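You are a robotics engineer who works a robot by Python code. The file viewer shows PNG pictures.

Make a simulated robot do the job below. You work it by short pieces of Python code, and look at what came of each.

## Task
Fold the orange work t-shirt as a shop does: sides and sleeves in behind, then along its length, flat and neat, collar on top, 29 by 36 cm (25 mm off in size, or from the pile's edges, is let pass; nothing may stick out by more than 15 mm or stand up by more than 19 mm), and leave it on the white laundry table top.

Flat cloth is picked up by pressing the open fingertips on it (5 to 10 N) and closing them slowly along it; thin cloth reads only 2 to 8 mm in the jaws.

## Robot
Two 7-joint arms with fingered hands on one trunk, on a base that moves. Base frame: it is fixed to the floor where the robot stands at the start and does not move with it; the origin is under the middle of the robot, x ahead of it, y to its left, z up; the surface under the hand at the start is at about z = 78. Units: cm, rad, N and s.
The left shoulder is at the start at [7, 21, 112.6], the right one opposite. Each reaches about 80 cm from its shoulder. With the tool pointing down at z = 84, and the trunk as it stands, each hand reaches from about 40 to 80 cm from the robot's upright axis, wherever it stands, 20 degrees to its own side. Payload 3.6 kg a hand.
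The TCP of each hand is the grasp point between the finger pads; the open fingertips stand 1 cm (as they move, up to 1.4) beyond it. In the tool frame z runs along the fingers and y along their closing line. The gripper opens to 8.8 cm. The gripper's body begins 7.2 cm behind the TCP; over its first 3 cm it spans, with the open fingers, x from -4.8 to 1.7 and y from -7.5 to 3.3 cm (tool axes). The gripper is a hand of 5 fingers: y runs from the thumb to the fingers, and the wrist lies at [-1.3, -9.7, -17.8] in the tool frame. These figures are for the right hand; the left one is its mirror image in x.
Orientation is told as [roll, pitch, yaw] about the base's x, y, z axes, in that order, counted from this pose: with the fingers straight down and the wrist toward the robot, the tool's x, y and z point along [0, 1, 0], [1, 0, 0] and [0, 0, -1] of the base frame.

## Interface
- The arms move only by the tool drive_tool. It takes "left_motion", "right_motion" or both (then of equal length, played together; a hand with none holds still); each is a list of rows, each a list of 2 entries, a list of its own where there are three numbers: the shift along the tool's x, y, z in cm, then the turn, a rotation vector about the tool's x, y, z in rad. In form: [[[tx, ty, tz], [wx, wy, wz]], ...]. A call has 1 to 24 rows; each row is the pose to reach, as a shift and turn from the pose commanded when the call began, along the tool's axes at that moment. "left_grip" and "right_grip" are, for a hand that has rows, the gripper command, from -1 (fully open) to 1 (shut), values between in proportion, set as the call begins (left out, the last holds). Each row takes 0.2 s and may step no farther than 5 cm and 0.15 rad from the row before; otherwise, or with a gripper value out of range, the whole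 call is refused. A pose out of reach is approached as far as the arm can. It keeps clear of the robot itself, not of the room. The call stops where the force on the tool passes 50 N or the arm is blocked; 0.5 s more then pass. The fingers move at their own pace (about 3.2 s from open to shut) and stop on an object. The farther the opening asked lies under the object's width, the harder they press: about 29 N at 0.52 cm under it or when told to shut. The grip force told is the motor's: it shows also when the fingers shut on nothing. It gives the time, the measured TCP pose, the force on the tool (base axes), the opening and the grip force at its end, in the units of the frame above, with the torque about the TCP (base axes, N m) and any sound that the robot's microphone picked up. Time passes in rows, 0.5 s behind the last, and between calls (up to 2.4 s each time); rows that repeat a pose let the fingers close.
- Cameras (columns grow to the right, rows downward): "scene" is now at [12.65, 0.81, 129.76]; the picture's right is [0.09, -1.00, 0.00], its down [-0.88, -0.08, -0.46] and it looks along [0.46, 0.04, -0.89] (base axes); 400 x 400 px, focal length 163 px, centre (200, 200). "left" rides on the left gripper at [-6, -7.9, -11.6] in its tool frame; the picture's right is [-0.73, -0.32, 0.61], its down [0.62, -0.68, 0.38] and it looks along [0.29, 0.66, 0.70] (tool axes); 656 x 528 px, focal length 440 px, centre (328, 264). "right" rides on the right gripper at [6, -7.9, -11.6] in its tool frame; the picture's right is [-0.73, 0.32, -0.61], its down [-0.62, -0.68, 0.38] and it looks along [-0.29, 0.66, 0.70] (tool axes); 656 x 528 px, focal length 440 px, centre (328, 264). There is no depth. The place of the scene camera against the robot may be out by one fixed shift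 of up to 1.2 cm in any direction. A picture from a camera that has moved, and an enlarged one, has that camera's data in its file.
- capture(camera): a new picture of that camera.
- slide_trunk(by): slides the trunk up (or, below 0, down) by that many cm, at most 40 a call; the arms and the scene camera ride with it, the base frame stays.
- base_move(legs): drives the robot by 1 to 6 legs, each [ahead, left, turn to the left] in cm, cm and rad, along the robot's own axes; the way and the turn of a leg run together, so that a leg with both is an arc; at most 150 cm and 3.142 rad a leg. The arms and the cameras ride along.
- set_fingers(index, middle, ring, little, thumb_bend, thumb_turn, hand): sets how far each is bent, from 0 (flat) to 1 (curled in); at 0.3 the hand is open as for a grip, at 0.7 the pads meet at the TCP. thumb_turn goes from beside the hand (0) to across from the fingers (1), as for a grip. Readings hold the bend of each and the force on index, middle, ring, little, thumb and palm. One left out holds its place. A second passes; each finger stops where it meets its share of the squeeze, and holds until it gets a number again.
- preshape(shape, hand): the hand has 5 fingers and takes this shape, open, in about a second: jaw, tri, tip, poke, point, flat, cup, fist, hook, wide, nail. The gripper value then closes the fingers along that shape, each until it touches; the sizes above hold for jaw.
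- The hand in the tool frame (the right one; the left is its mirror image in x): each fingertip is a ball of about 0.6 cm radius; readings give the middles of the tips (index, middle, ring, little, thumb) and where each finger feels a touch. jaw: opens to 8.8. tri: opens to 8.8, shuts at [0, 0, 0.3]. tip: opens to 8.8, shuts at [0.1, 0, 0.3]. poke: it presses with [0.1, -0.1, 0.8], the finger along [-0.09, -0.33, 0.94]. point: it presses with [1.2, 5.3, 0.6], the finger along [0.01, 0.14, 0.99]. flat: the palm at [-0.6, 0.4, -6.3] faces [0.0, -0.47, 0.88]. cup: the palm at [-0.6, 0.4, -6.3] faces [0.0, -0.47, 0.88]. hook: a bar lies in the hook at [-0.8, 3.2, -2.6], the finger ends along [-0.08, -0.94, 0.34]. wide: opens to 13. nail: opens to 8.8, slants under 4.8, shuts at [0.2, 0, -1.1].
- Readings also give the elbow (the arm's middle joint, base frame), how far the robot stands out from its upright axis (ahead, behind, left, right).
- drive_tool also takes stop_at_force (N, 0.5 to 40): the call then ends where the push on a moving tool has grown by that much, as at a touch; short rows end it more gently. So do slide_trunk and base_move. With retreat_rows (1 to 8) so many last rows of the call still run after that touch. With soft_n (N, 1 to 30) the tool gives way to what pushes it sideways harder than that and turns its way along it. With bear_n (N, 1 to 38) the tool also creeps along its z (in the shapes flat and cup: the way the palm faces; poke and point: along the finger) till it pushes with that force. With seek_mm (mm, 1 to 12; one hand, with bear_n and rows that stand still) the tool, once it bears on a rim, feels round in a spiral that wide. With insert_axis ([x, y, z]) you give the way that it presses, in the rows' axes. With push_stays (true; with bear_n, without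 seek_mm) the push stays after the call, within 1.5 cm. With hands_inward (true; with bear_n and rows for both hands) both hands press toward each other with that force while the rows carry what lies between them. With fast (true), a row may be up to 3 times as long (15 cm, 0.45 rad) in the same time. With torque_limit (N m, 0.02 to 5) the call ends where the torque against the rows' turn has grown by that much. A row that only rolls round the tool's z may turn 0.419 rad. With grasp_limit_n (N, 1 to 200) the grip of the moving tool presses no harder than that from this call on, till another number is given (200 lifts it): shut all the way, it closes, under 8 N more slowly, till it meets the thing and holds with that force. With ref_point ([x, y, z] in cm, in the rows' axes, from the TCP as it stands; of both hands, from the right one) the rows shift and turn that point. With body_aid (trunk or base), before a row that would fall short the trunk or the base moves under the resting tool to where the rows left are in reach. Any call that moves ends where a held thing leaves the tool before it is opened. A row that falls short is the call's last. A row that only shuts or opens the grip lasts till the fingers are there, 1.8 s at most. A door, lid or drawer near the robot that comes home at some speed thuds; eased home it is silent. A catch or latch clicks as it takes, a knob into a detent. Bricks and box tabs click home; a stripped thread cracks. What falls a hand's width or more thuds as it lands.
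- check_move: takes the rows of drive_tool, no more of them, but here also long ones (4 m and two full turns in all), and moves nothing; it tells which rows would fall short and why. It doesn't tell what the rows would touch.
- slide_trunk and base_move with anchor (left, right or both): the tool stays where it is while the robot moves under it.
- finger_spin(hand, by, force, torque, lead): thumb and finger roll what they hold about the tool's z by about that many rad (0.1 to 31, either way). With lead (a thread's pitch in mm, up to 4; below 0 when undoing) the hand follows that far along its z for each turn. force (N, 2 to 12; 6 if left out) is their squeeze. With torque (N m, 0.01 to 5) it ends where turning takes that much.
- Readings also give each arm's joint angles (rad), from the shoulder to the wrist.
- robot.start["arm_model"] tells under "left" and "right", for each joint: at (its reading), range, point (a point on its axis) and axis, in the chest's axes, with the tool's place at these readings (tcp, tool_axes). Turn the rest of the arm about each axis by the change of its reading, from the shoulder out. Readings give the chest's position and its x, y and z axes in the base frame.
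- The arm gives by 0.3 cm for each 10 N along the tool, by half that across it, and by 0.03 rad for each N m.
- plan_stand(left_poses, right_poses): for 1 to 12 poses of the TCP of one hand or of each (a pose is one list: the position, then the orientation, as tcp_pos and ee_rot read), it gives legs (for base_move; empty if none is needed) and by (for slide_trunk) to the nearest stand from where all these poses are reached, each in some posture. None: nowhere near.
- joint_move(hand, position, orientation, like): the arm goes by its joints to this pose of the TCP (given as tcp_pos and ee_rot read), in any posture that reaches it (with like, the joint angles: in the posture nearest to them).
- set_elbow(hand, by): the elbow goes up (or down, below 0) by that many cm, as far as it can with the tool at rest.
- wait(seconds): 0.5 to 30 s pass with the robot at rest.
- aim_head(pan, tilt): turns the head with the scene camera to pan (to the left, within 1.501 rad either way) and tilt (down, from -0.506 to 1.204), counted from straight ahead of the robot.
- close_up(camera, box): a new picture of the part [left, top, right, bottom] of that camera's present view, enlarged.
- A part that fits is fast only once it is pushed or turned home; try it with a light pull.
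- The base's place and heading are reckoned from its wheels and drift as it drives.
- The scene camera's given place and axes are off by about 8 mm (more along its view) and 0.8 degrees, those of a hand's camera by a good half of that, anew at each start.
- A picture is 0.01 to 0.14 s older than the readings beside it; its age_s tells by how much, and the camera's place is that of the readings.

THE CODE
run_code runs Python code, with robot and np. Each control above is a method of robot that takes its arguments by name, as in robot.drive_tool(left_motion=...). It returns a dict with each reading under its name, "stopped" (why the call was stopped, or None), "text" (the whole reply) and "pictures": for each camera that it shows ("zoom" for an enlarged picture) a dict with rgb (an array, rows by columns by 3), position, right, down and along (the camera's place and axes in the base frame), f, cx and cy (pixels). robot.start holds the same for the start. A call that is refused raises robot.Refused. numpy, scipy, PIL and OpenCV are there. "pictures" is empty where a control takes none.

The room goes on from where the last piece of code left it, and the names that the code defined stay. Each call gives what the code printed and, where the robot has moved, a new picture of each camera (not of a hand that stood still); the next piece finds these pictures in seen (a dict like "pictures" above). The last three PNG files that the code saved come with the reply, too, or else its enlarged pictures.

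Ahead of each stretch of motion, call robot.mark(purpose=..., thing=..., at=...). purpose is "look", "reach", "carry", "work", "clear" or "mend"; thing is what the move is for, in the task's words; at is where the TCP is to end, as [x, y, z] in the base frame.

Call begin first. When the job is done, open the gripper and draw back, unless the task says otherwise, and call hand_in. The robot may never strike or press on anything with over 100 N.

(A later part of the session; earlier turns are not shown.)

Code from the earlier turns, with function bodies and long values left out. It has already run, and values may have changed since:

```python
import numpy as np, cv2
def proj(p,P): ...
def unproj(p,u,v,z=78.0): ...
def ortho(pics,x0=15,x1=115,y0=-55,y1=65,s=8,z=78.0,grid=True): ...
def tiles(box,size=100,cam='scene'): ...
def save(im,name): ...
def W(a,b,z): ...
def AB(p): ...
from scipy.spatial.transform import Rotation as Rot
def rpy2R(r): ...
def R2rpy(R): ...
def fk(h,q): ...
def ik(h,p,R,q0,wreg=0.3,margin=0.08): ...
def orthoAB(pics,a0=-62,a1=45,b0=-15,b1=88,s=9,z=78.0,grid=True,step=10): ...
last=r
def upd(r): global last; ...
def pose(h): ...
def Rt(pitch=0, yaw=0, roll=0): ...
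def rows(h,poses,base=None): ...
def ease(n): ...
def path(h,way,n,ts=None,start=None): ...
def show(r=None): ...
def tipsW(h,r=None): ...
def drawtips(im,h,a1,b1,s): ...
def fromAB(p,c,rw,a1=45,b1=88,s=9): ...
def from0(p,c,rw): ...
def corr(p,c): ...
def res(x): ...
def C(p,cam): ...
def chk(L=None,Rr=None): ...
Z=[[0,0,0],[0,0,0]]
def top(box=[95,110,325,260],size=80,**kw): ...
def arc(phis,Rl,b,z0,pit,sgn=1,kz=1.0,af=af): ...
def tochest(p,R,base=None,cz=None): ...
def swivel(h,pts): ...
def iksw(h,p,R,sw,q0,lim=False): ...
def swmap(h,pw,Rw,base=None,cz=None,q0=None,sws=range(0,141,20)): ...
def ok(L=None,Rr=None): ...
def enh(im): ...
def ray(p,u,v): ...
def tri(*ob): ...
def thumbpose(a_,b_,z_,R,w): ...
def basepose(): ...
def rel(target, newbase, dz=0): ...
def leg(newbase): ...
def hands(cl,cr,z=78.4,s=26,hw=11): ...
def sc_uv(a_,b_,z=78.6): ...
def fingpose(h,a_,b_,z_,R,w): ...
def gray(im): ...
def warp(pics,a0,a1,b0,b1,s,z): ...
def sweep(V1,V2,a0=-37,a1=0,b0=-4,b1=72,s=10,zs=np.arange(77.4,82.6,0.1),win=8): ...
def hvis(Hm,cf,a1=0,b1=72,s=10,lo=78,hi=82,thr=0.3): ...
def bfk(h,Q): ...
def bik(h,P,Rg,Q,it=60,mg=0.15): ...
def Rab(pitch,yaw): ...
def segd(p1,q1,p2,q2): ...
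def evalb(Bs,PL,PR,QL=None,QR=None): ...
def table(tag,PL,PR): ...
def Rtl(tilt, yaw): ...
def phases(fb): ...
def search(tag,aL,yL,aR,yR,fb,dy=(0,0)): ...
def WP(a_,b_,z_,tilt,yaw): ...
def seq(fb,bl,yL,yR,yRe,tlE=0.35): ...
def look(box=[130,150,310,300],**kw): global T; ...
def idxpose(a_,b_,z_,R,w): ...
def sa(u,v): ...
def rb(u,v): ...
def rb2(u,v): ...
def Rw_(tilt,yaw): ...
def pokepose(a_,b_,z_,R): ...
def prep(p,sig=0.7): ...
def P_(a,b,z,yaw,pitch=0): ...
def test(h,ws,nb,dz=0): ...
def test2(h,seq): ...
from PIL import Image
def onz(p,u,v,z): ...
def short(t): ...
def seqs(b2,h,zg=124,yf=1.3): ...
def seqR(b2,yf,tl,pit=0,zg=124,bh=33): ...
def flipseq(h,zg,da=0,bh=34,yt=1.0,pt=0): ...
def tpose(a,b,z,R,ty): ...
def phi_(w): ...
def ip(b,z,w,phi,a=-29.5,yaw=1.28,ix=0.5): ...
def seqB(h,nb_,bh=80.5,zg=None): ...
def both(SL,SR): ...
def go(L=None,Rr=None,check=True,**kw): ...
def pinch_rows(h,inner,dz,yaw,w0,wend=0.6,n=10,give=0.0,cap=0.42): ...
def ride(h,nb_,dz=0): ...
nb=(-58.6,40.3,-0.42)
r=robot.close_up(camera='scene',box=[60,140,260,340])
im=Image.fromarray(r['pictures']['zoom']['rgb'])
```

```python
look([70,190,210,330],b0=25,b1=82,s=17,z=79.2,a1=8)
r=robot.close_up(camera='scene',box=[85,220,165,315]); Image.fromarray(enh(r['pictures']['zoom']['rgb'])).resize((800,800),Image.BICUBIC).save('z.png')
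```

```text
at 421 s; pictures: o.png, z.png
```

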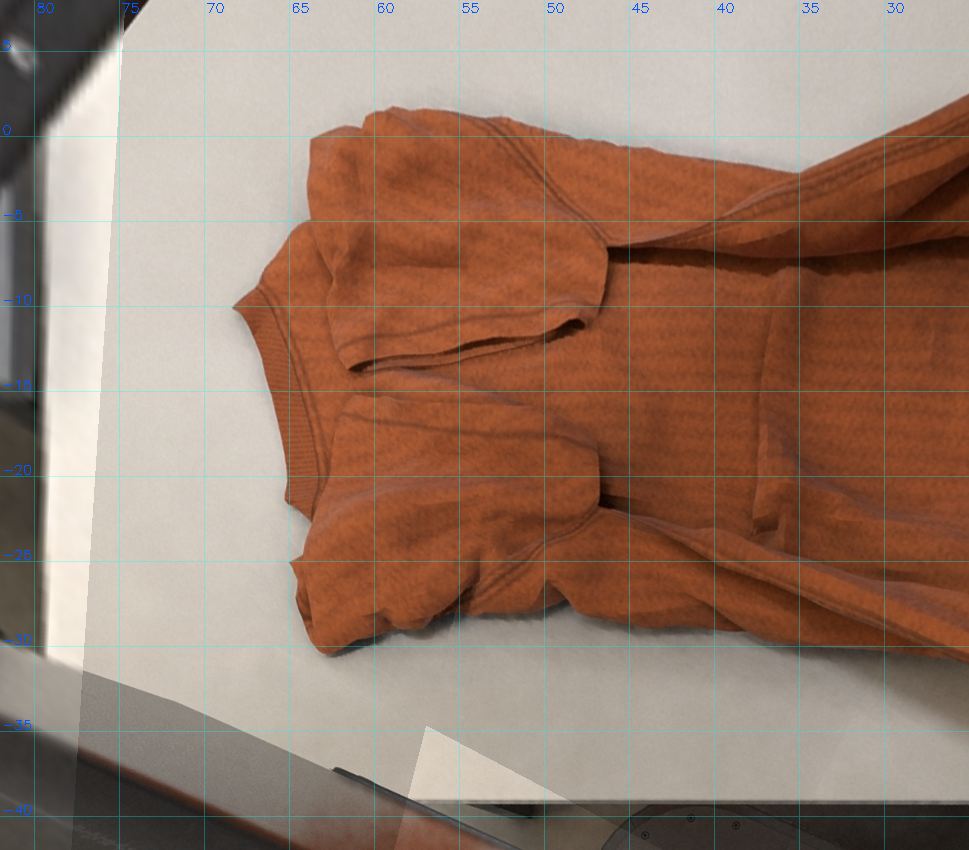

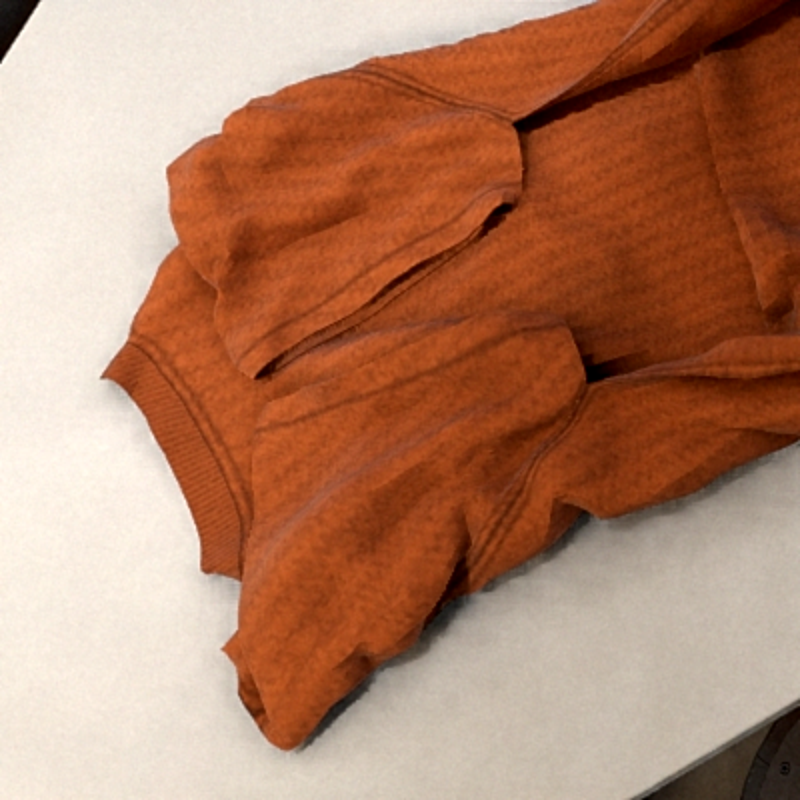

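```python
bb=tuple(basepose()); cz=last['chest position'][2]
for dg in (-11,-14):
  for yl,yr,hw_ in [(-1.1,.9,5.5),(-1.3,.9,5.5),(-0.9,.7,6),(-1.3,1.1,6)]:
    SL=[(P_(2,12.5,89,-1.15),bb,0),(P_(2,12.5,89,-1.15),bb,dg),(P_(-3,9.3,85,yl),bb,dg),(P_(-15.5+hw_,7.5,80.6,yl),bb,dg)]
    SR=[(P_(-33,12.5,89,.65),bb,0),(P_(-33,12.5,89,.65),bb,dg),(P_(-28,9.3,85,yr),bb,dg),(P_(-15.5-hw_,7.5,80.6,yr),bb,dg)]
    print(dg,yl,yr,hw_,[t[:120] for t in both(SL,SR)])
```

```text
-11 -1.1 0.9 5.5 ['left hand would fall short: row 1, 4 (row 1: the arm is stretched; short by 1.9 cm and 0.0 rad; another posture of the a', 'right hand would fall short: row 3, 4 (row 3: joint 3, 7 at its end (1 is at the shoulder); short by 2.4 cm and 0.087 ra']
-11 -1.3 0.9 5.5 ['left hand would fall short: row 1 (row 1: the arm is stretched; short by 1.9 cm and 0.0 rad; another posture of the arm ', 'right hand would fall short: row 3, 4 (row 3: joint 3, 7 at its end (1 is at the shoulder); short by 2.4 cm and 0.087 ra']
-11 -0.9 0.7 6 ['left hand would fall short: row 1, 3, 4 (row 1: the arm is stretched; short by 1.9 cm and 0.0 rad; another posture of th', 'right hand would fall short: row 4 (row 4: joint 3, 7 at its end (1 is at the shoulder); short by 2.1 cm and 0.017 rad; ']
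-11 -1.3 1.1 6 ['left hand would fall short: row 1 (row 1: the arm is stretched; short by 1.9 cm and 0.0 rad; another posture of the arm ', 'right hand would fall short: row 3, 4 (row 3: joint 3, 7 at its end (1 is at the shoulder); short by 4.3 cm and 0.279 ra']
-14 -1.1 0.9 5.5 ['left hand would fall short: row 1, 4 (row 1: the arm is stretched; short by 1.9 cm and 0.0 rad; another posture of the a', 'right hand would fall short: row 3, 4 (row 3: joint 3, 7 at its end (1 is at the shoulder); short by 3.3 cm and 0.122 ra']
-14 -1.3 0.9 5.5 ['left hand would fall short: row 1 (row 1: the arm is stretched; short by 1.9 cm and 0.0 rad; another posture of the arm ', 'right hand would fall short: row 3, 4 (row 3: joint 3, 7 at its end (1 is at the shoulder); short by 3.3 cm and 0.122 ra']
-14 -0.9 0.7 6 ['left hand would fall short: row 1, 3, 4 (row 1: the arm is stretched; short by 1.9 cm and 0.0 rad; another posture of th', 'right hand would fall short: row 4 (row 4: joint 3, 7 at its end (1 is at the shoulder); short by 3.1 cm and 0.0 rad; an']
-14 -1.3 1.1 6 ['left hand would fall short: row 1 (row 1: the arm is stretched; short by 1.9 cm and 0.0 rad; another posture of the arm ', 'right hand would fall short: row 3, 4 (row 3: joint 3, 7 at its end (1 is at the shoulder); short by 4.8 cm and 0.314 ra']
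at 421 s; pictures: scene
```

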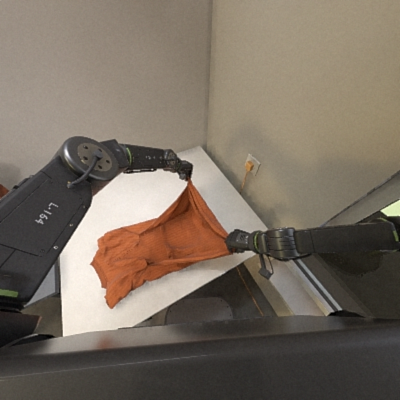

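```python
for dg in (-11,-14):
  for yl,yr,hw_ in [(-1.3,.45,5.5),(-1.3,.3,5.5),(-1.2,.5,6)]:
    SL=[(P_(2,15.9,89,-1.15),bb,-5),(P_(2,15.9,89,-1.15),bb,dg),(P_(1.5,12.3,88,-1.2),bb,dg),(P_(-3,9.3,85,yl),bb,dg),(P_(-15.5+hw_,7.5,80.6,yl),bb,dg)]
    SR=[(P_(-35.5,16.4,89,.6),bb,-5),(P_(-35.5,16.4,89,.6),bb,dg),(P_(-32.5,12.3,88,.5),bb,dg),(P_(-28,9.3,85,yr),bb,dg),(P_(-15.5-hw_,7.5,80.6,yr),bb,dg)]
    print(dg,yl,yr,hw_,[t[:120] for t in both(SL,SR)])
```

```text
-11 -1.3 0.45 5.5 ['every row is in reach']
-11 -1.3 0.3 5.5 ['every row is in reach']
-11 -1.2 0.5 6 ['left hand would fall short: row 5 (row 5: joint 3, 7 at its end (1 is at the shoulder); short by 4.1 cm and 0.017 rad; a']
-14 -1.3 0.45 5.5 ['left hand would fall short: row 5 (row 5: joint 3, 7 at its end (1 is at the shoulder); short by 0.9 cm and 0.0 rad; ano', 'right hand would fall short: row 2 (row 2: joint 4 at its end (1 is at the shoulder); short by 0.4 cm and 0.0 rad; anoth']
-14 -1.3 0.3 5.5 ['left hand would fall short: row 5 (row 5: joint 3, 7 at its end (1 is at the shoulder); short by 0.9 cm and 0.0 rad; ano', 'right hand would fall short: row 2 (row 2: joint 4 at its end (1 is at the shoulder); short by 0.4 cm and 0.0 rad; anoth']
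-14 -1.2 0.5 6 ['left hand would fall short: row 5 (row 5: joint 3, 7 at its end (1 is at the shoulder); short by 5.2 cm and 0.017 rad; a', 'right hand would fall short: row 2 (row 2: joint 4 at its end (1 is at the shoulder); short by 0.4 cm and 0.0 rad; anoth']
at 421 s; pictures: scene
```

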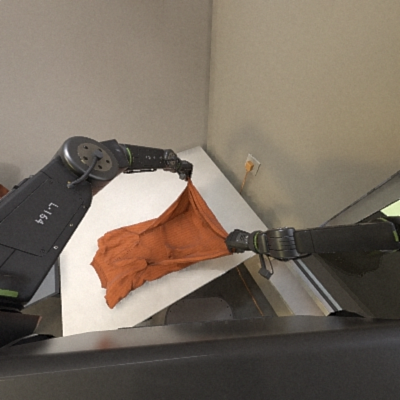

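```python
robot.mark(purpose='work',thing='fold the sides in at the hem',at=list(map(float,W(-3,9.3,85))))
upd(robot.slide_trunk(by=-5)); upd(robot.slide_trunk(by=-6,anchor='both')); print(last['stopped'],last['chest position'])
go(path('left',[P_(2,12,88.5,-1.2),P_(-2.5,9.2,85.5,-1.3)],9,ts=[0,.45,1]),path('right',[P_(-33.3,12,88.5,.5),P_(-28.5,9.2,85.5,.45)],9,ts=[0,.45,1])); show()
look([70,160,290,330],b0=0,b1=75,s=13,z=79.2,a1=8)
```

```text
None [4.99, 20.99, 122.8]
['every row is in reach']
t 426.4 stopped: None base [-58.31  41.11] -0.428 chest z 122.95
left ab [-2.47  9.17 85.39] rpy [-0.01  0.   -1.3 ] F [0.79 0.13 0.  ] w 0.0 g 10.9 ff [0.0, 0.0, 0.1, 0.1, 0.0, 0.0] elbow [-17.91  41.22 116.5 ]
   q [1.414, -0.058, -2.201, 0.686, -0.895, 0.44, 2.752] tips [[-0.66, 0.42, 0.37], [1.14, -0.1, 0.33], [2.32, -0.2, 0.03], [3.59, -0.02, -1.04], [-0.06, -0.73, 0.41]]
right ab [-28.54   9.16  85.4 ] rpy [-0.   -0.01  0.45] F [-1.02  1.25  0.4 ] w 0.0 g 10.8 ff [0.0, 0.0, 0.0, 0.0, 0.0, 0.0] elbow [-57.52 -11.3  117.6 ]
   q [1.307, 1.105, -1.988, 2.129, -2.449, 0.506, -2.56] tips [[0.49, 0.27, 0.41], [-0.91, 0.39, 0.51], [-2.25, -0.02, 0.05], [-3.59, -0.03, -0.96], [-0.2, -0.92, 0.33]]
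["left joints allow a turn about the tool's z of: [0.175, -0.175]", "right joints allow a turn about the tool's z of: [0.524, -0.175]"]
at 426 s; pictures: scene, right, left, o.png
```

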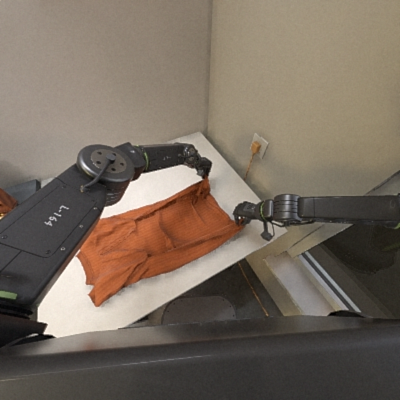

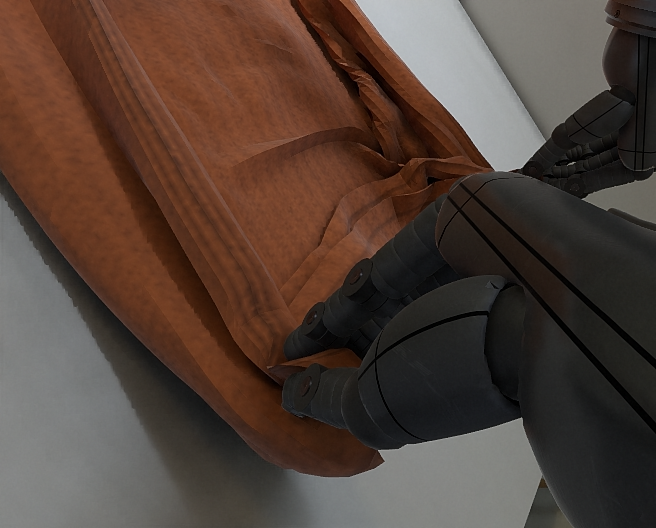

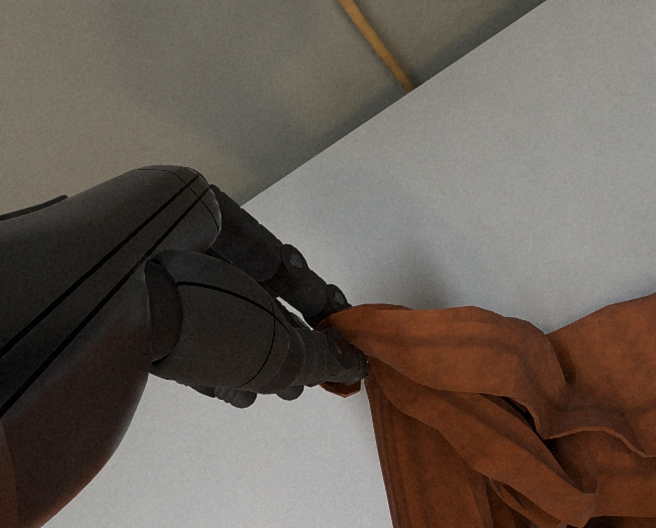

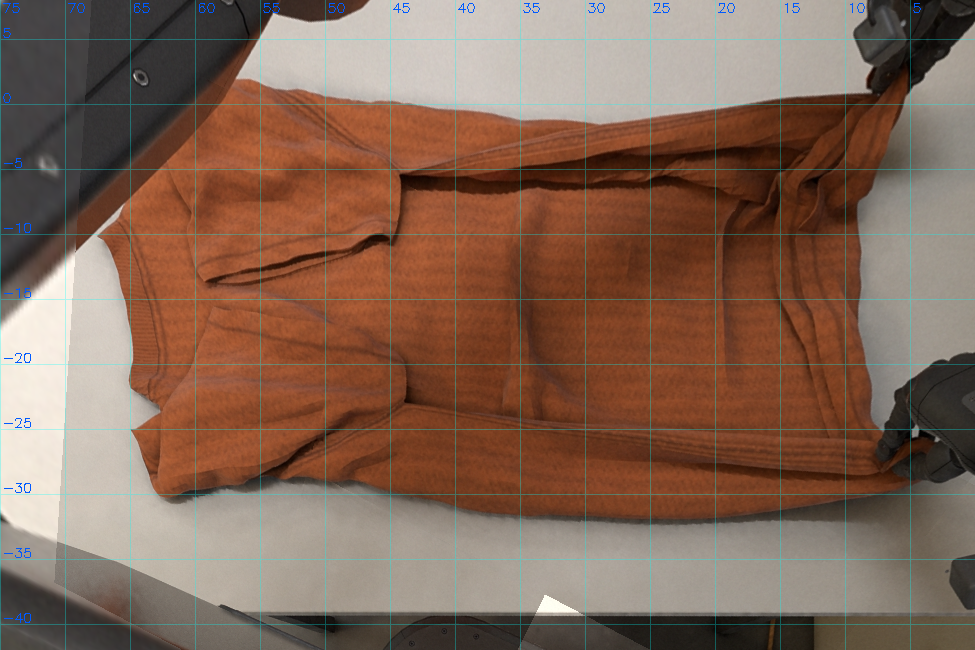

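```python
robot.mark(purpose='work',thing='fold the sides in at the hem',at=list(map(float,W(-10,7.8,80.8))))
go(path('left',[P_(-6.5,8.2,83.6,-1.3),P_(-10,7.8,81.0,-1.3)],8),path('right',[P_(-24.5,8.2,83.6,.45),P_(-21,7.8,80.7,.45)],8)); show()
look([70,160,290,330],b0=0,b1=75,s=13,z=79.2,a1=8)
```

```text
['every row is in reach']
t 428.7 stopped: None base [-58.31  41.11] -0.428 chest z 122.92
left ab [-9.8   7.71 80.98] rpy [-0.    0.   -1.31] F [0.74 0.43 0.1 ] w 0.0 g 10.8 ff [0.0, 0.0, 0.0, 0.0, 0.0, 0.0] elbow [-19.81  38.06 118.1 ]
   q [1.489, -0.206, -2.576, 0.899, -0.766, 0.15, 3.012] tips [[-0.66, 0.42, 0.37], [1.14, -0.1, 0.33], [2.32, -0.2, 0.03], [3.59, -0.02, -1.04], [-0.06, -0.73, 0.41]]
right ab [-20.99   7.81  80.66] rpy [0.   0.01 0.45] F [-0.64  1.41  1.3 ] w 0.0 g 11.0 ff [0.1, 0.0, 0.1, 0.0, 0.0, 0.1] elbow [-49.68  -9.08 116.  ]
   q [1.319, 0.834, -2.047, 1.745, -2.231, 0.349, -2.69] tips [[0.49, 0.27, 0.41], [-0.91, 0.39, 0.51], [-2.25, -0.02, 0.05], [-3.59, -0.03, -0.96], [-0.2, -0.92, 0.33]]
["left joints allow a turn about the tool's z of: [0.524, 0.0]", "right joints allow a turn about the tool's z of: [1.222, 0.0]"]
at 429 s; pictures: scene, right, left, o.png
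```

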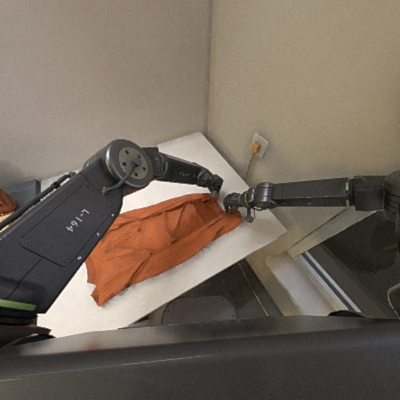

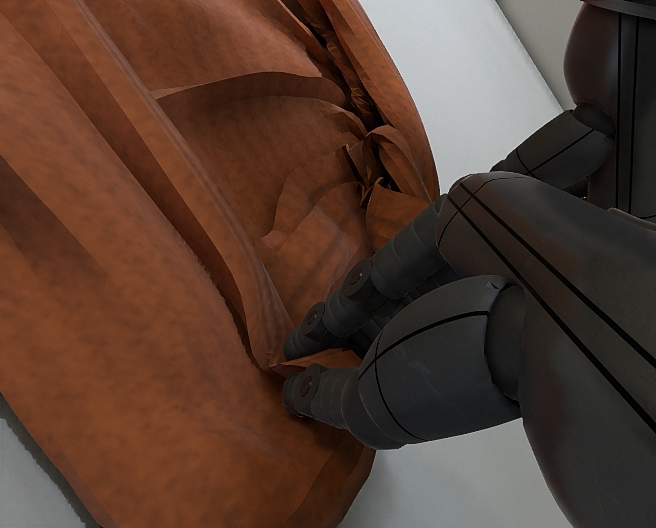

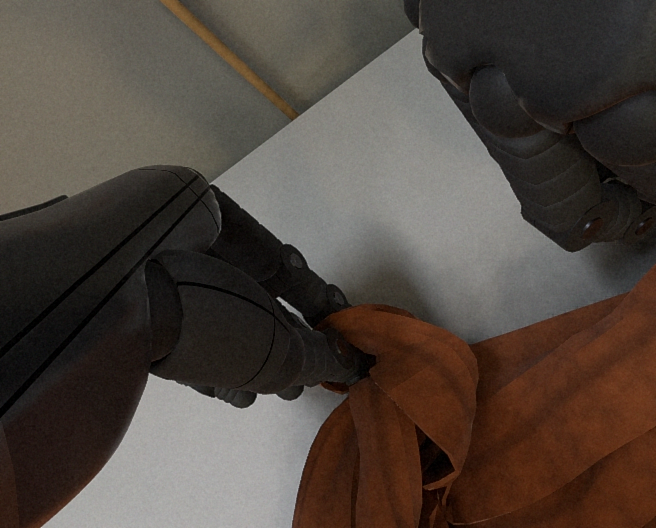

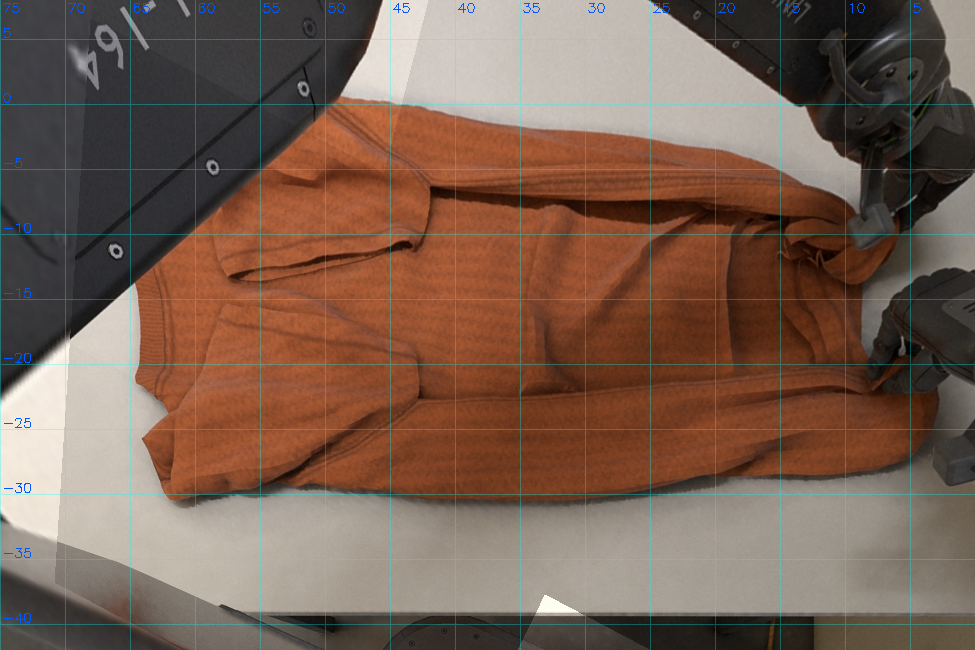

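```python
robot.mark(purpose='mend',thing='lay the far hem corner outward',at=list(map(float,W(2.5,11,80.6))))
go(path('left',[P_(-4,9.5,85,-1.2),P_(1.0,10.5,84,-1.1),P_(2.5,11.3,80.7,-1.0)],12,ts=[0,.4,.72,1]))
upd(robot.drive_tool(left_motion=[Z],right_motion=[Z],left_grip=1-3.5/4.4,right_grip=1-3/4.4))
robot.mark(purpose='clear',thing='let go of the hem corners',at=list(map(float,W(0,22,90))))
go(path('left',[P_(2,12.5,86,-1.0),P_(-3,28,91,-0.8)],11,ts=[0,.33,1]),path('right',[P_(-21,7.5,86,.42),P_(-17,8,90,.3)],11,ts=[0,.4,1])); show()
look([70,140,290,330],b0=0,b1=75,s=13,z=79.2,a1=10)
```

```text
['left hand would fall short: row 12 (row 12: the arm is stretched; short by 0.7 cm and 0.017 rad; the last pose is in reach with the trunk moved by -5.0 cm; with body_aid the robot looks for a place from which the rows are in reach)']
Traceback (most recent call last):
  File "code188", line 2, in <module>
    go(path('left',[P_(-4,9.5,85,-1.2),P_(1.0,10.5,84,-1.1),P_(2.5,11.3,80.7,-1.0)],12,ts=[0,.4,.72,1]))
    ~~^^^^^^^^^^^^^^^^^^^^^^^^^^^^^^^^^^^^^^^^^^^^^^^^^^^^^^^^^^^^^^^^^^^^^^^^^^^^^^^^^^^^^^^^^^^^^^^^^^
  File "code165", line 2, in go
    if check and not ok(L,Rr): raise RuntimeError('check failed; nothing moved')
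                               ^^^^^^^^^^^^^^^^^^^^^^^^^^^^^^^^^^^^^^^^^^^^^^^^^
RuntimeError: check failed; nothing moved
at 429 s; pictures: scene
```

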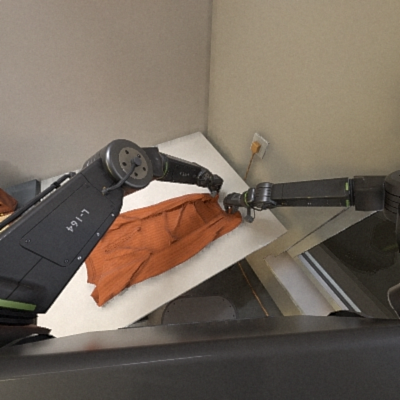

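```python
show()
```

```text
t 428.7 stopped: None base [-58.31  41.11] -0.428 chest z 122.92
left ab [-9.8   7.71 80.98] rpy [-0.    0.   -1.31] F [0.74 0.43 0.1 ] w 0.0 g 10.8 ff [0.0, 0.0, 0.0, 0.0, 0.0, 0.0] elbow [-19.81  38.06 118.1 ]
   q [1.489, -0.206, -2.576, 0.899, -0.766, 0.15, 3.012] tips [[-0.66, 0.42, 0.37], [1.14, -0.1, 0.33], [2.32, -0.2, 0.03], [3.59, -0.02, -1.04], [-0.06, -0.73, 0.41]]
right ab [-20.99   7.81  80.66] rpy [0.   0.01 0.45] F [-0.64  1.41  1.3 ] w 0.0 g 11.0 ff [0.1, 0.0, 0.1, 0.0, 0.0, 0.1] elbow [-49.68  -9.08 116.  ]
   q [1.319, 0.834, -2.047, 1.745, -2.231, 0.349, -2.69] tips [[0.49, 0.27, 0.41], [-0.91, 0.39, 0.51], [-2.25, -0.02, 0.05], [-3.59, -0.03, -0.96], [-0.2, -0.92, 0.33]]
["left joints allow a turn about the tool's z of: [0.524, 0.0]", "right joints allow a turn about the tool's z of: [1.222, 0.0]"]
at 429 s; pictures: none, as the robot has not moved
```

```python
p=robot.capture(camera='scene')['pictures']['scene']
save(np.array(Image.fromarray(p['rgb']).resize((1000,1000),Image.LANCZOS)),'s.png')
look([60,90,330,300],a0=-42,a1=25,b0=-5,b1=78,s=12,z=79)
hands((-8,9),(-21,9),z=79)
print(Z)
```

```text
[[0, 0, 0], [0, 0, 0]]
at 429 s; pictures: s.png, o.png, h.png
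```

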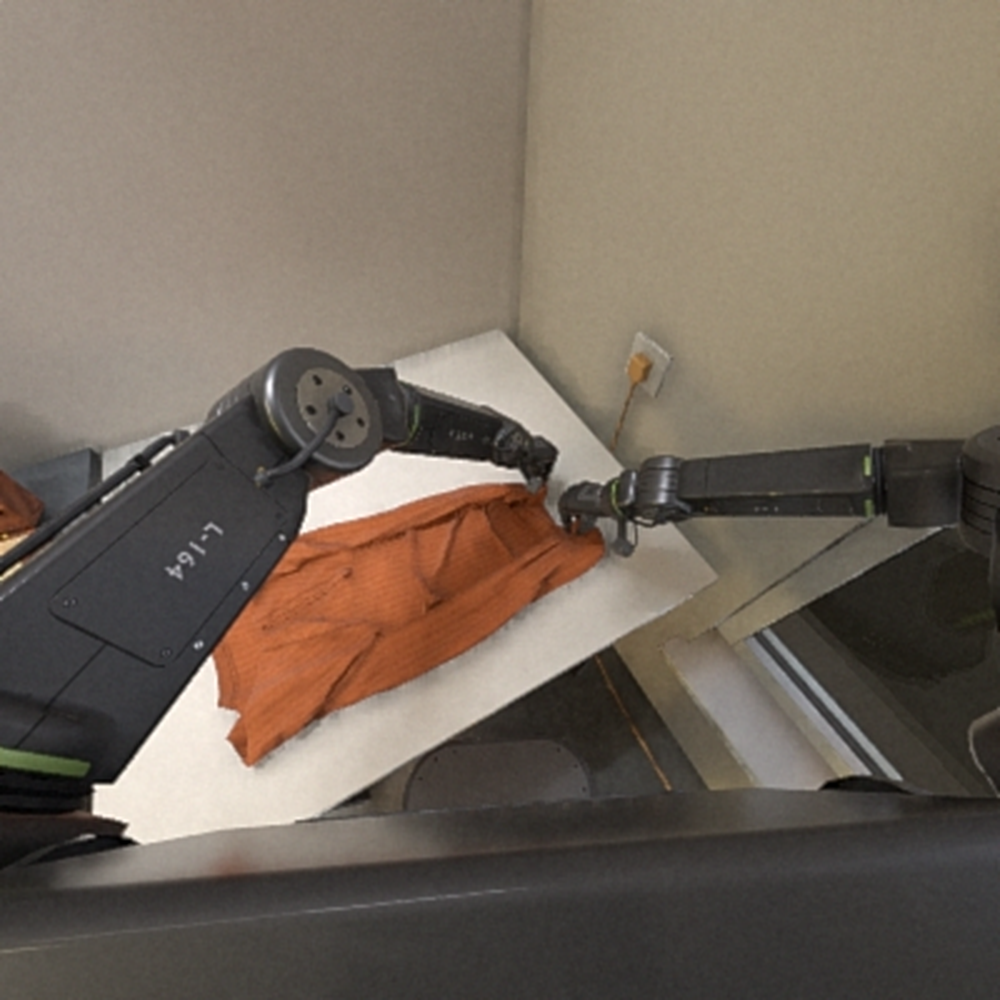

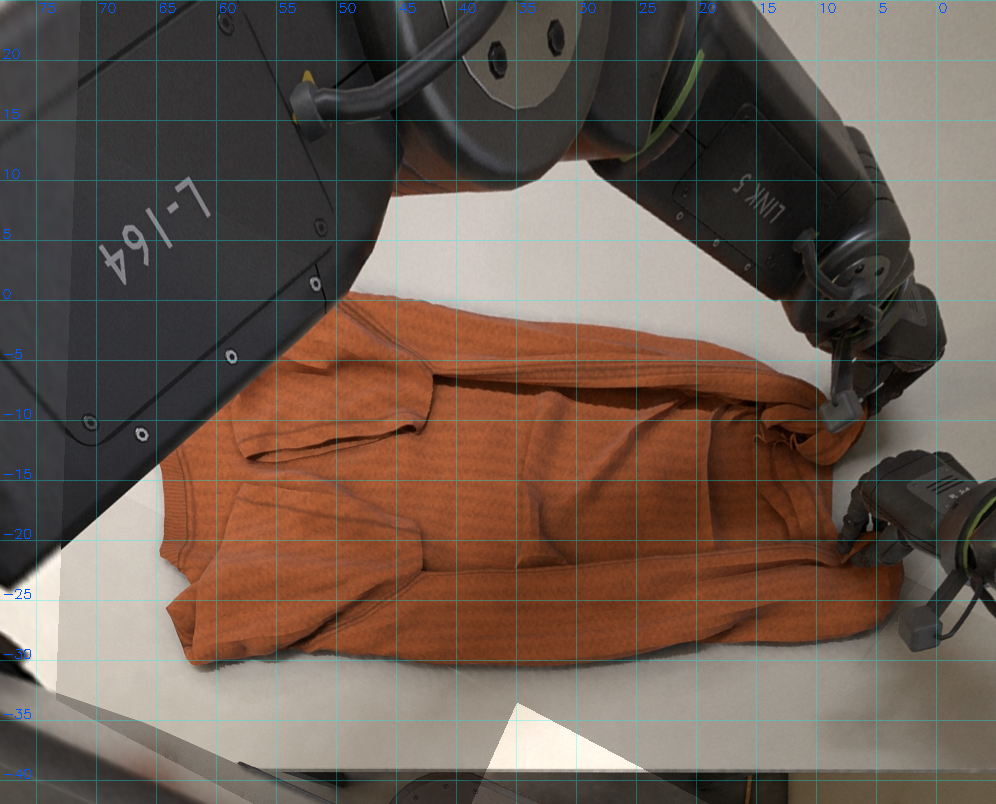

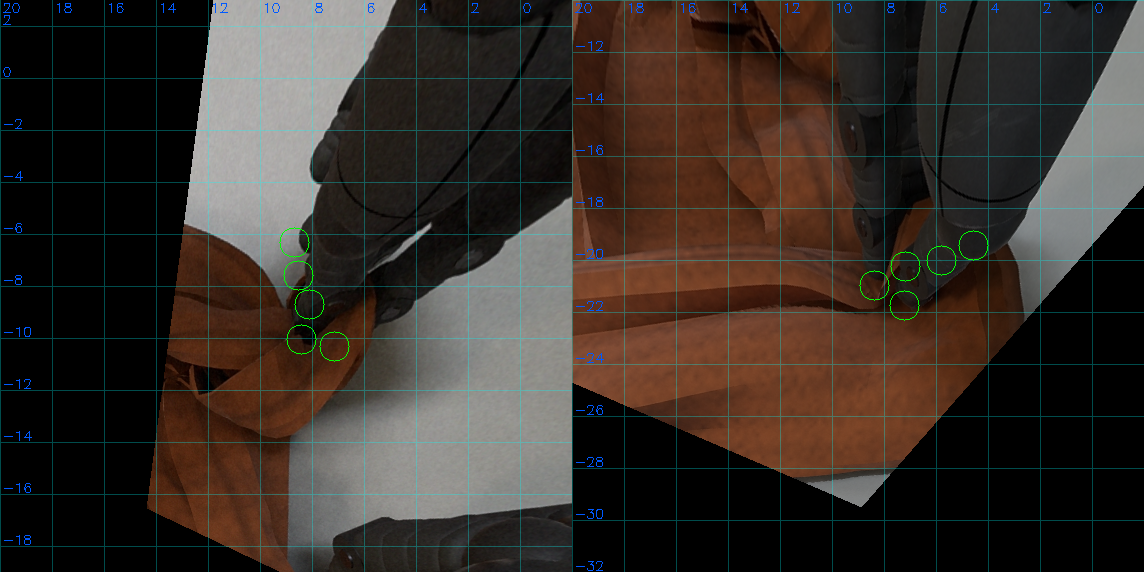

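```python
nb=basepose()
for dz in (0,-5,-10):
    for tgt,yaw,pit in (((1,12,81),-1.31,0),((4,12,81),-1.2,0),((6,13,81),-1.1,0),((6,13,81),-1.1,-0.3),((6,13,81),-0.9,-0.3),((8,14,81),-0.9,-0.4)):
        print(dz,tgt,yaw,pit,short(test2('left',[(P_(-5,9,86,-1.3),nb,dz/2),(P_(*tgt,yaw,pit),nb,dz)])))
```

```text
0 (1, 12, 81) -1.31 0  row 2 (row 2: the arm is stretched; short by 0.4 cm and 0.
0 (4, 12, 81) -1.2 0  row 2 (row 2: the arm is stretched; short by 3.1 cm and 0.
0 (6, 13, 81) -1.1 0  row 2 (row 2: the arm is stretched; short by 4.0 cm and 0.
0 (6, 13, 81) -1.1 -0.3 OK
0 (6, 13, 81) -0.9 -0.3 OK
0 (8, 14, 81) -0.9 -0.4 OK
-5 (1, 12, 81) -1.31 0 OK
-5 (4, 12, 81) -1.2 0 OK
-5 (6, 13, 81) -1.1 0  row 2 (row 2: the arm is stretched; short by 0.6 cm and 0.
-5 (6, 13, 81) -1.1 -0.3 OK
-5 (6, 13, 81) -0.9 -0.3  row 2 (row 2: joint 3, 7 at its end (1 is at the shoulder); short by 6.8 cm and 0.
-5 (8, 14, 81) -0.9 -0.4 OK
-10 (1, 12, 81) -1.31 0 OK
-10 (4, 12, 81) -1.2 0 OK
-10 (6, 13, 81) -1.1 0 OK
-10 (6, 13, 81) -1.1 -0.3 OK
-10 (6, 13, 81) -0.9 -0.3  row 2 (row 2: joint 3, 7 at its end (1 is at the shoulder); short by 7.7 cm and 0.
-10 (8, 14, 81) -0.9 -0.4  row 2 (row 2: joint 3, 7 at its end (1 is at the shoulder); short by 7.9 cm and 0.
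(tilt, yaw)
at 429 s; pictures: scene
```

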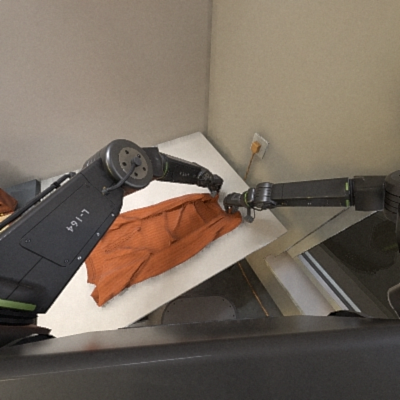

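```python
L=path('left',[P_(-6,7.5,87,-1.28,-0.1),P_(1,9,87,-1.18,-0.25),P_(6.5,10.5,81.6,-1.1,-0.33)],12)
if ok(L):
    robot.mark(purpose='mend',thing='far hem corner of the orange work t-shirt',at=W(6.5,10.5,81.6).tolist())
    go(L,check=False); show()
    look([60,90,330,300],a0=-42,a1=25,b0=-5,b1=78,s=12,z=79)
    hands((4,11),(-21,9),z=79)
```

```text
['left hand would fall short: row 11, 12 (row 11: the arm is stretched; short by 0.6 cm and 0.0 rad; the last pose is in reach with the trunk moved by -5.0 cm; with body_aid the robot looks for a place from which the rows are in reach)']
at 429 s; pictures: scene
```

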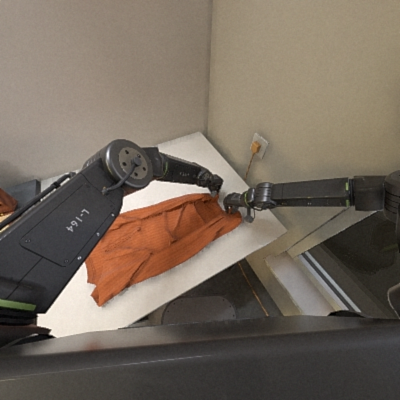

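```python
L=path('left',[P_(-6,7.5,87,-1.28,-0.1),P_(0.5,9,87,-1.18,-0.27),P_(5.5,11,81.7,-1.1,-0.36)],12)
if ok(L):
    robot.mark(purpose='mend',thing='far hem corner of the orange work t-shirt',at=W(5.5,11,81.7).tolist())
    go(L,check=False); show()
    look([60,90,330,300],a0=-42,a1=25,b0=-5,b1=78,s=12,z=79)
    hands((4,11),(-21,9),z=79)
```

```text
['every row is in reach']
t 431.9 stopped: None base [-58.31  41.11] -0.428 chest z 122.87
left ab [ 5.37 11.14 81.77] rpy [ 0.01 -0.36 -1.1 ] F [ 0.03 -0.2   0.4 ] w 0.0 g 10.7 ff [0.1, 0.1, 0.0, 0.0, 0.1, 0.1] elbow [-20.32  42.94 108.4 ]
   q [1.075, -0.019, -1.543, 0.356, -0.75, 0.244, 1.97] tips [[-0.66, 0.42, 0.37], [1.16, 0.08, 0.42], [2.32, -0.2, 0.03], [3.59, -0.02, -1.04], [-0.06, -0.73, 0.41]]
right ab [-20.99   7.8   80.66] rpy [0.   0.01 0.45] F [-0.89  1.07  1.2 ] w 0.0 g 11.0 ff [0.0, 0.1, 0.0, 0.0, 0.0, 0.0] elbow [-49.78  -9.1  116.  ]
   q [1.321, 0.836, -2.047, 1.749, -2.231, 0.351, -2.69] tips [[0.49, 0.27, 0.41], [-0.91, 0.39, 0.51], [-2.25, -0.02, 0.05], [-3.59, -0.03, -0.96], [-0.2, -0.92, 0.33]]
["left joints allow a turn about the tool's z of: [0.0, 0.0]"]
at 432 s; pictures: scene, left, o.png, h.png
```

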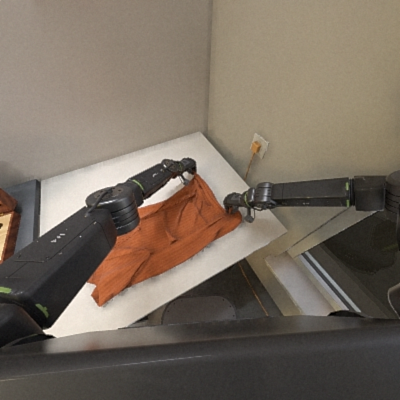

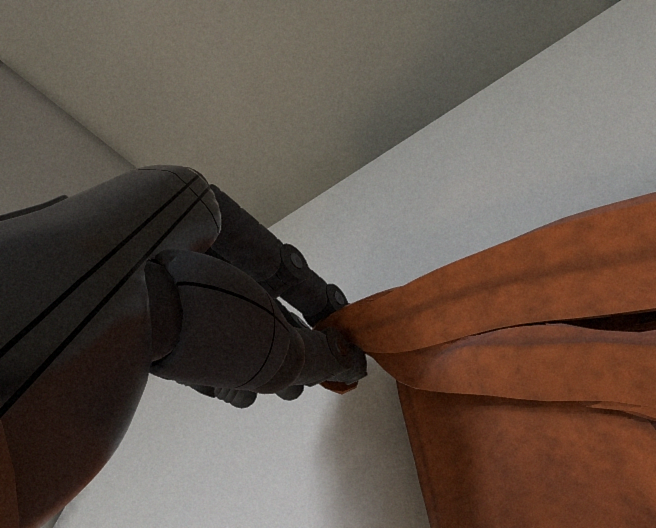

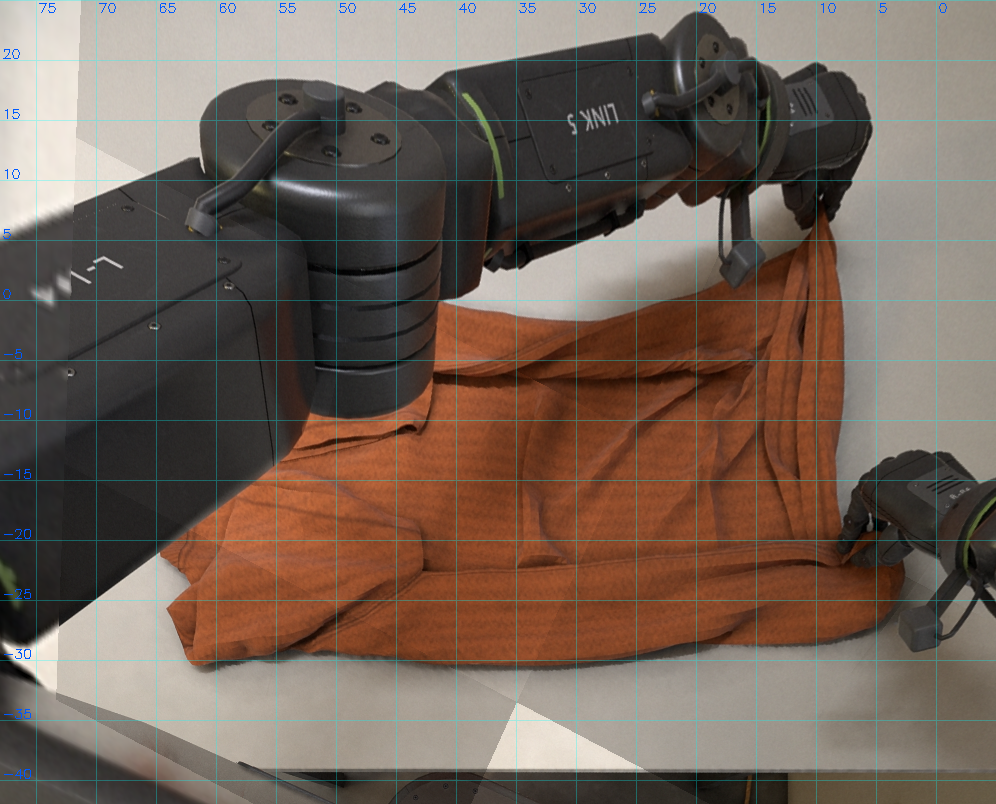

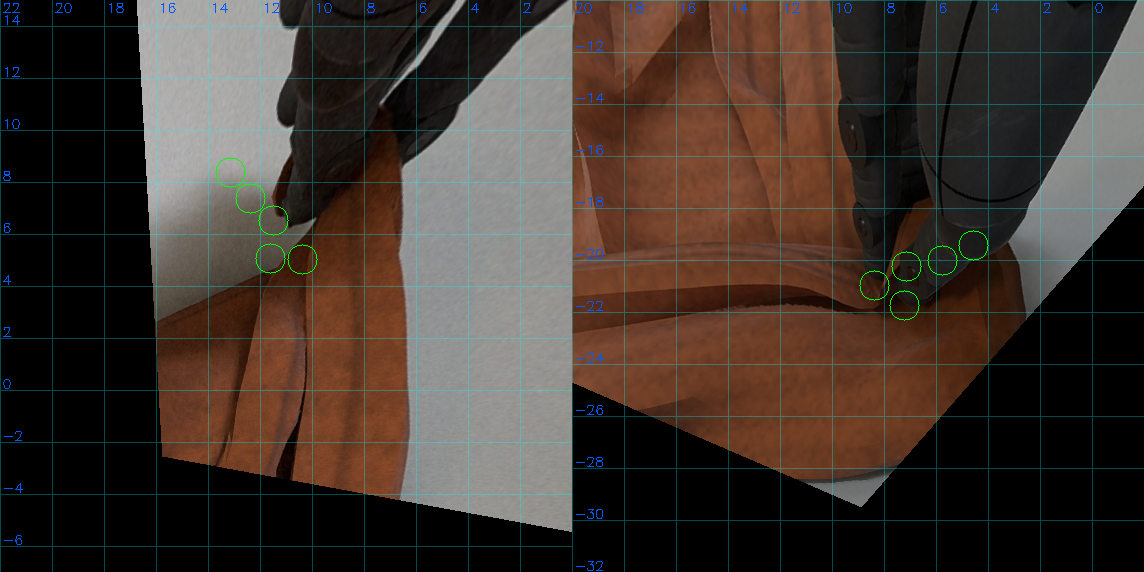

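```python
pl,pr=pose('left'),pose('right')
nb=np.array([-60,39,0.0])
# where the hands should hover after the base has squared up
for yl in (0.3,0,-0.4,-0.8):
    print('L',yl,short(test2('left',[(P_(0,20,92,-1.0,-0.2),basepose(),0),(P_(-3,58,92,yl),nb,0),(P_(-1,60,79,yl),nb,0)])))
for yr in (0.6,0.3,0,-0.4):
    print('R',yr,short(test2('right',[(P_(-21,8,90,0.45),basepose(),0),(P_(0,12,92,yr),nb,0),(P_(5,10,79,yr),nb,0)])))
print(AB(rel(P_(-3,58,92,0),nb)[0]),AB(rel(P_(0,12,92,0),nb)[0]))
```

```text
L 0.3 OK
L 0 OK
L -0.4 OK
L -0.8 OK
R 0.6  row 2, 3 (row 2: joint 7 at its end (1 is at the shoulder); short by 8.1 cm and 0.
R 0.3  row 3 (row 3: joint 7 at its end (1 is at the shoulder); short by 1.9 cm and 0.
R 0 OK
R -0.4 OK
[ 1.44 34.74 92.  ] [-14.93  -8.36  92.  ]
at 432 s; pictures: scene
```

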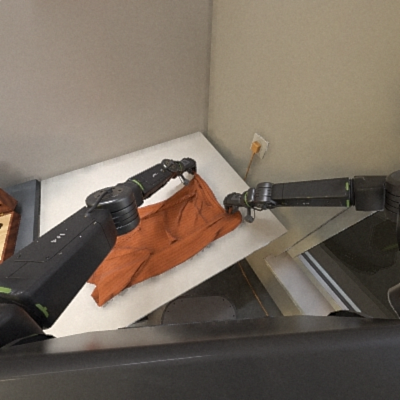

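```python
pl,pr=pose('left'),pose('right')
L=[pl]*5+path('left',[P_(5,12,88,-1.05,-0.3),P_(2,24,94,-0.85,-0.1),P_(-2,36,95,-0.6,0)],12,ts=[0,0.3,0.65,1])
R_=[pr]*5+path('right',[P_(-21,7.5,87,0.35),P_(-20.5,6,93,0.0),P_(-20,4,95,-0.3)],12,ts=[0,0.35,0.7,1])
if ok(L,R_):
    robot.mark(purpose='clear',thing='hem corners of the orange work t-shirt',at=W(-2,36,95).tolist())
    go(L,R_,check=False,left_grip=-0.5,right_grip=-0.5); show()
    look([60,90,330,300],a0=-42,a1=25,b0=-5,b1=78,s=12,z=79)
```

```text
['every row is in reach']
t 437.4 stopped: None base [-58.31  41.11] -0.428 chest z 122.96
left ab [-2.07 36.06 95.05] rpy [-0.   0.  -0.6] F [ 0.35  0.36 -0.4 ] w 6.46 g 0.1 ff [0.0, 0.1, 0.0, 0.0, 0.0, 0.0] elbow [-14.76  67.39 127.9 ]
   q [1.876, 0.822, -2.299, 1.96, 0.824, -0.74, 1.386] tips [[-0.53, 3.83, 0.4], [0.91, 3.87, 0.32], [2.32, 3.85, 0.01], [3.5, 3.67, -1.08], [-0.01, -3.96, 0.2]]
right ab [-20.05   4.    95.05] rpy [ 0.  -0.  -0.3] F [-0.35  0.85  0.3 ] w 6.53 g 0.0 ff [0.0, 0.0, 0.0, 0.0, 0.0, 0.0] elbow [-53.03 -10.86 120.1 ]
   q [1.454, 0.984, -1.778, 2.1, -2.423, 1.061, -1.878] tips [[0.51, 3.85, 0.32], [-0.96, 3.94, 0.3], [-2.23, 3.93, -0.05], [-3.5, 3.72, -1.1], [0.09, -3.97, 0.25]]
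["left joints allow a turn about the tool's z of: [0.349, -1.92]", "right joints allow a turn about the tool's z of: [2.094, -0.698]"]
at 437 s; pictures: scene, right, left, o.png
```

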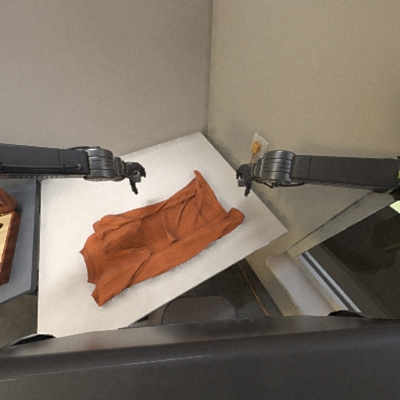

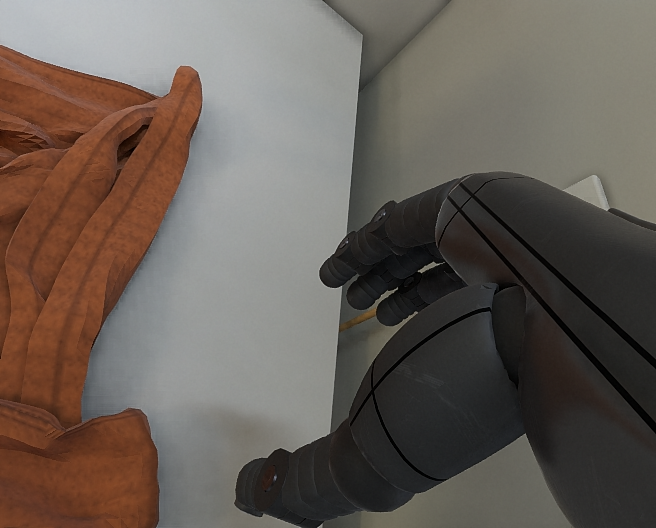

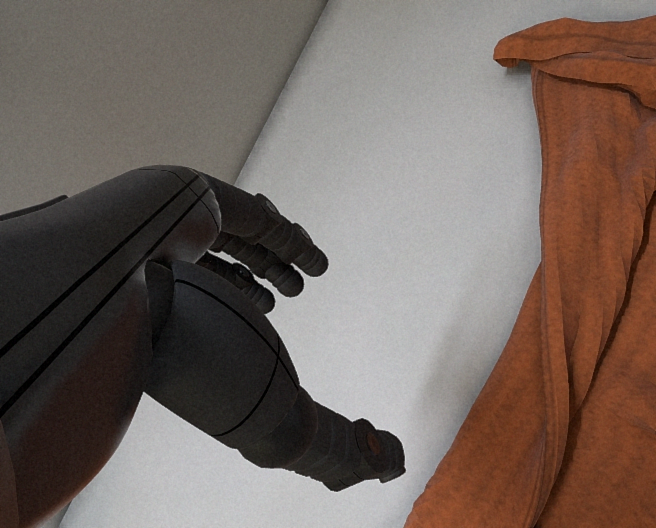

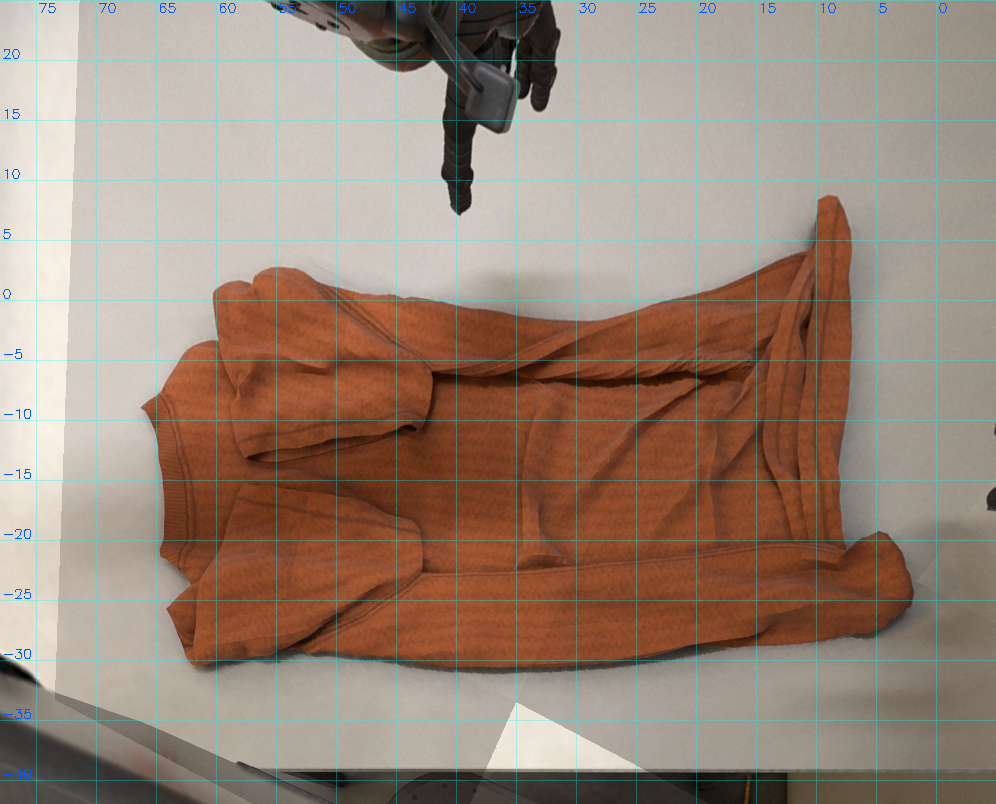

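```python
im1=robot.close_up(camera='left',box=[470,0,656,150])['pictures']['zoom']['rgb']
im2=robot.close_up(camera='right',box=[0,40,260,250])['pictures']['zoom']['rgb']
save(np.hstack([enh(im1),enh(im2)]),'a.png')
im3=robot.close_up(camera='scene',box=[175,165,245,235])['pictures']['zoom']['rgb']
im4=robot.close_up(camera='scene',box=[72,205,152,285])['pictures']['zoom']['rgb']
save(np.array(Image.fromarray(np.hstack([enh(im3),enh(im4)])).resize((1600,800),Image.LANCZOS)),'b.png')
```

```text
at 437 s; pictures: a.png, b.png
```

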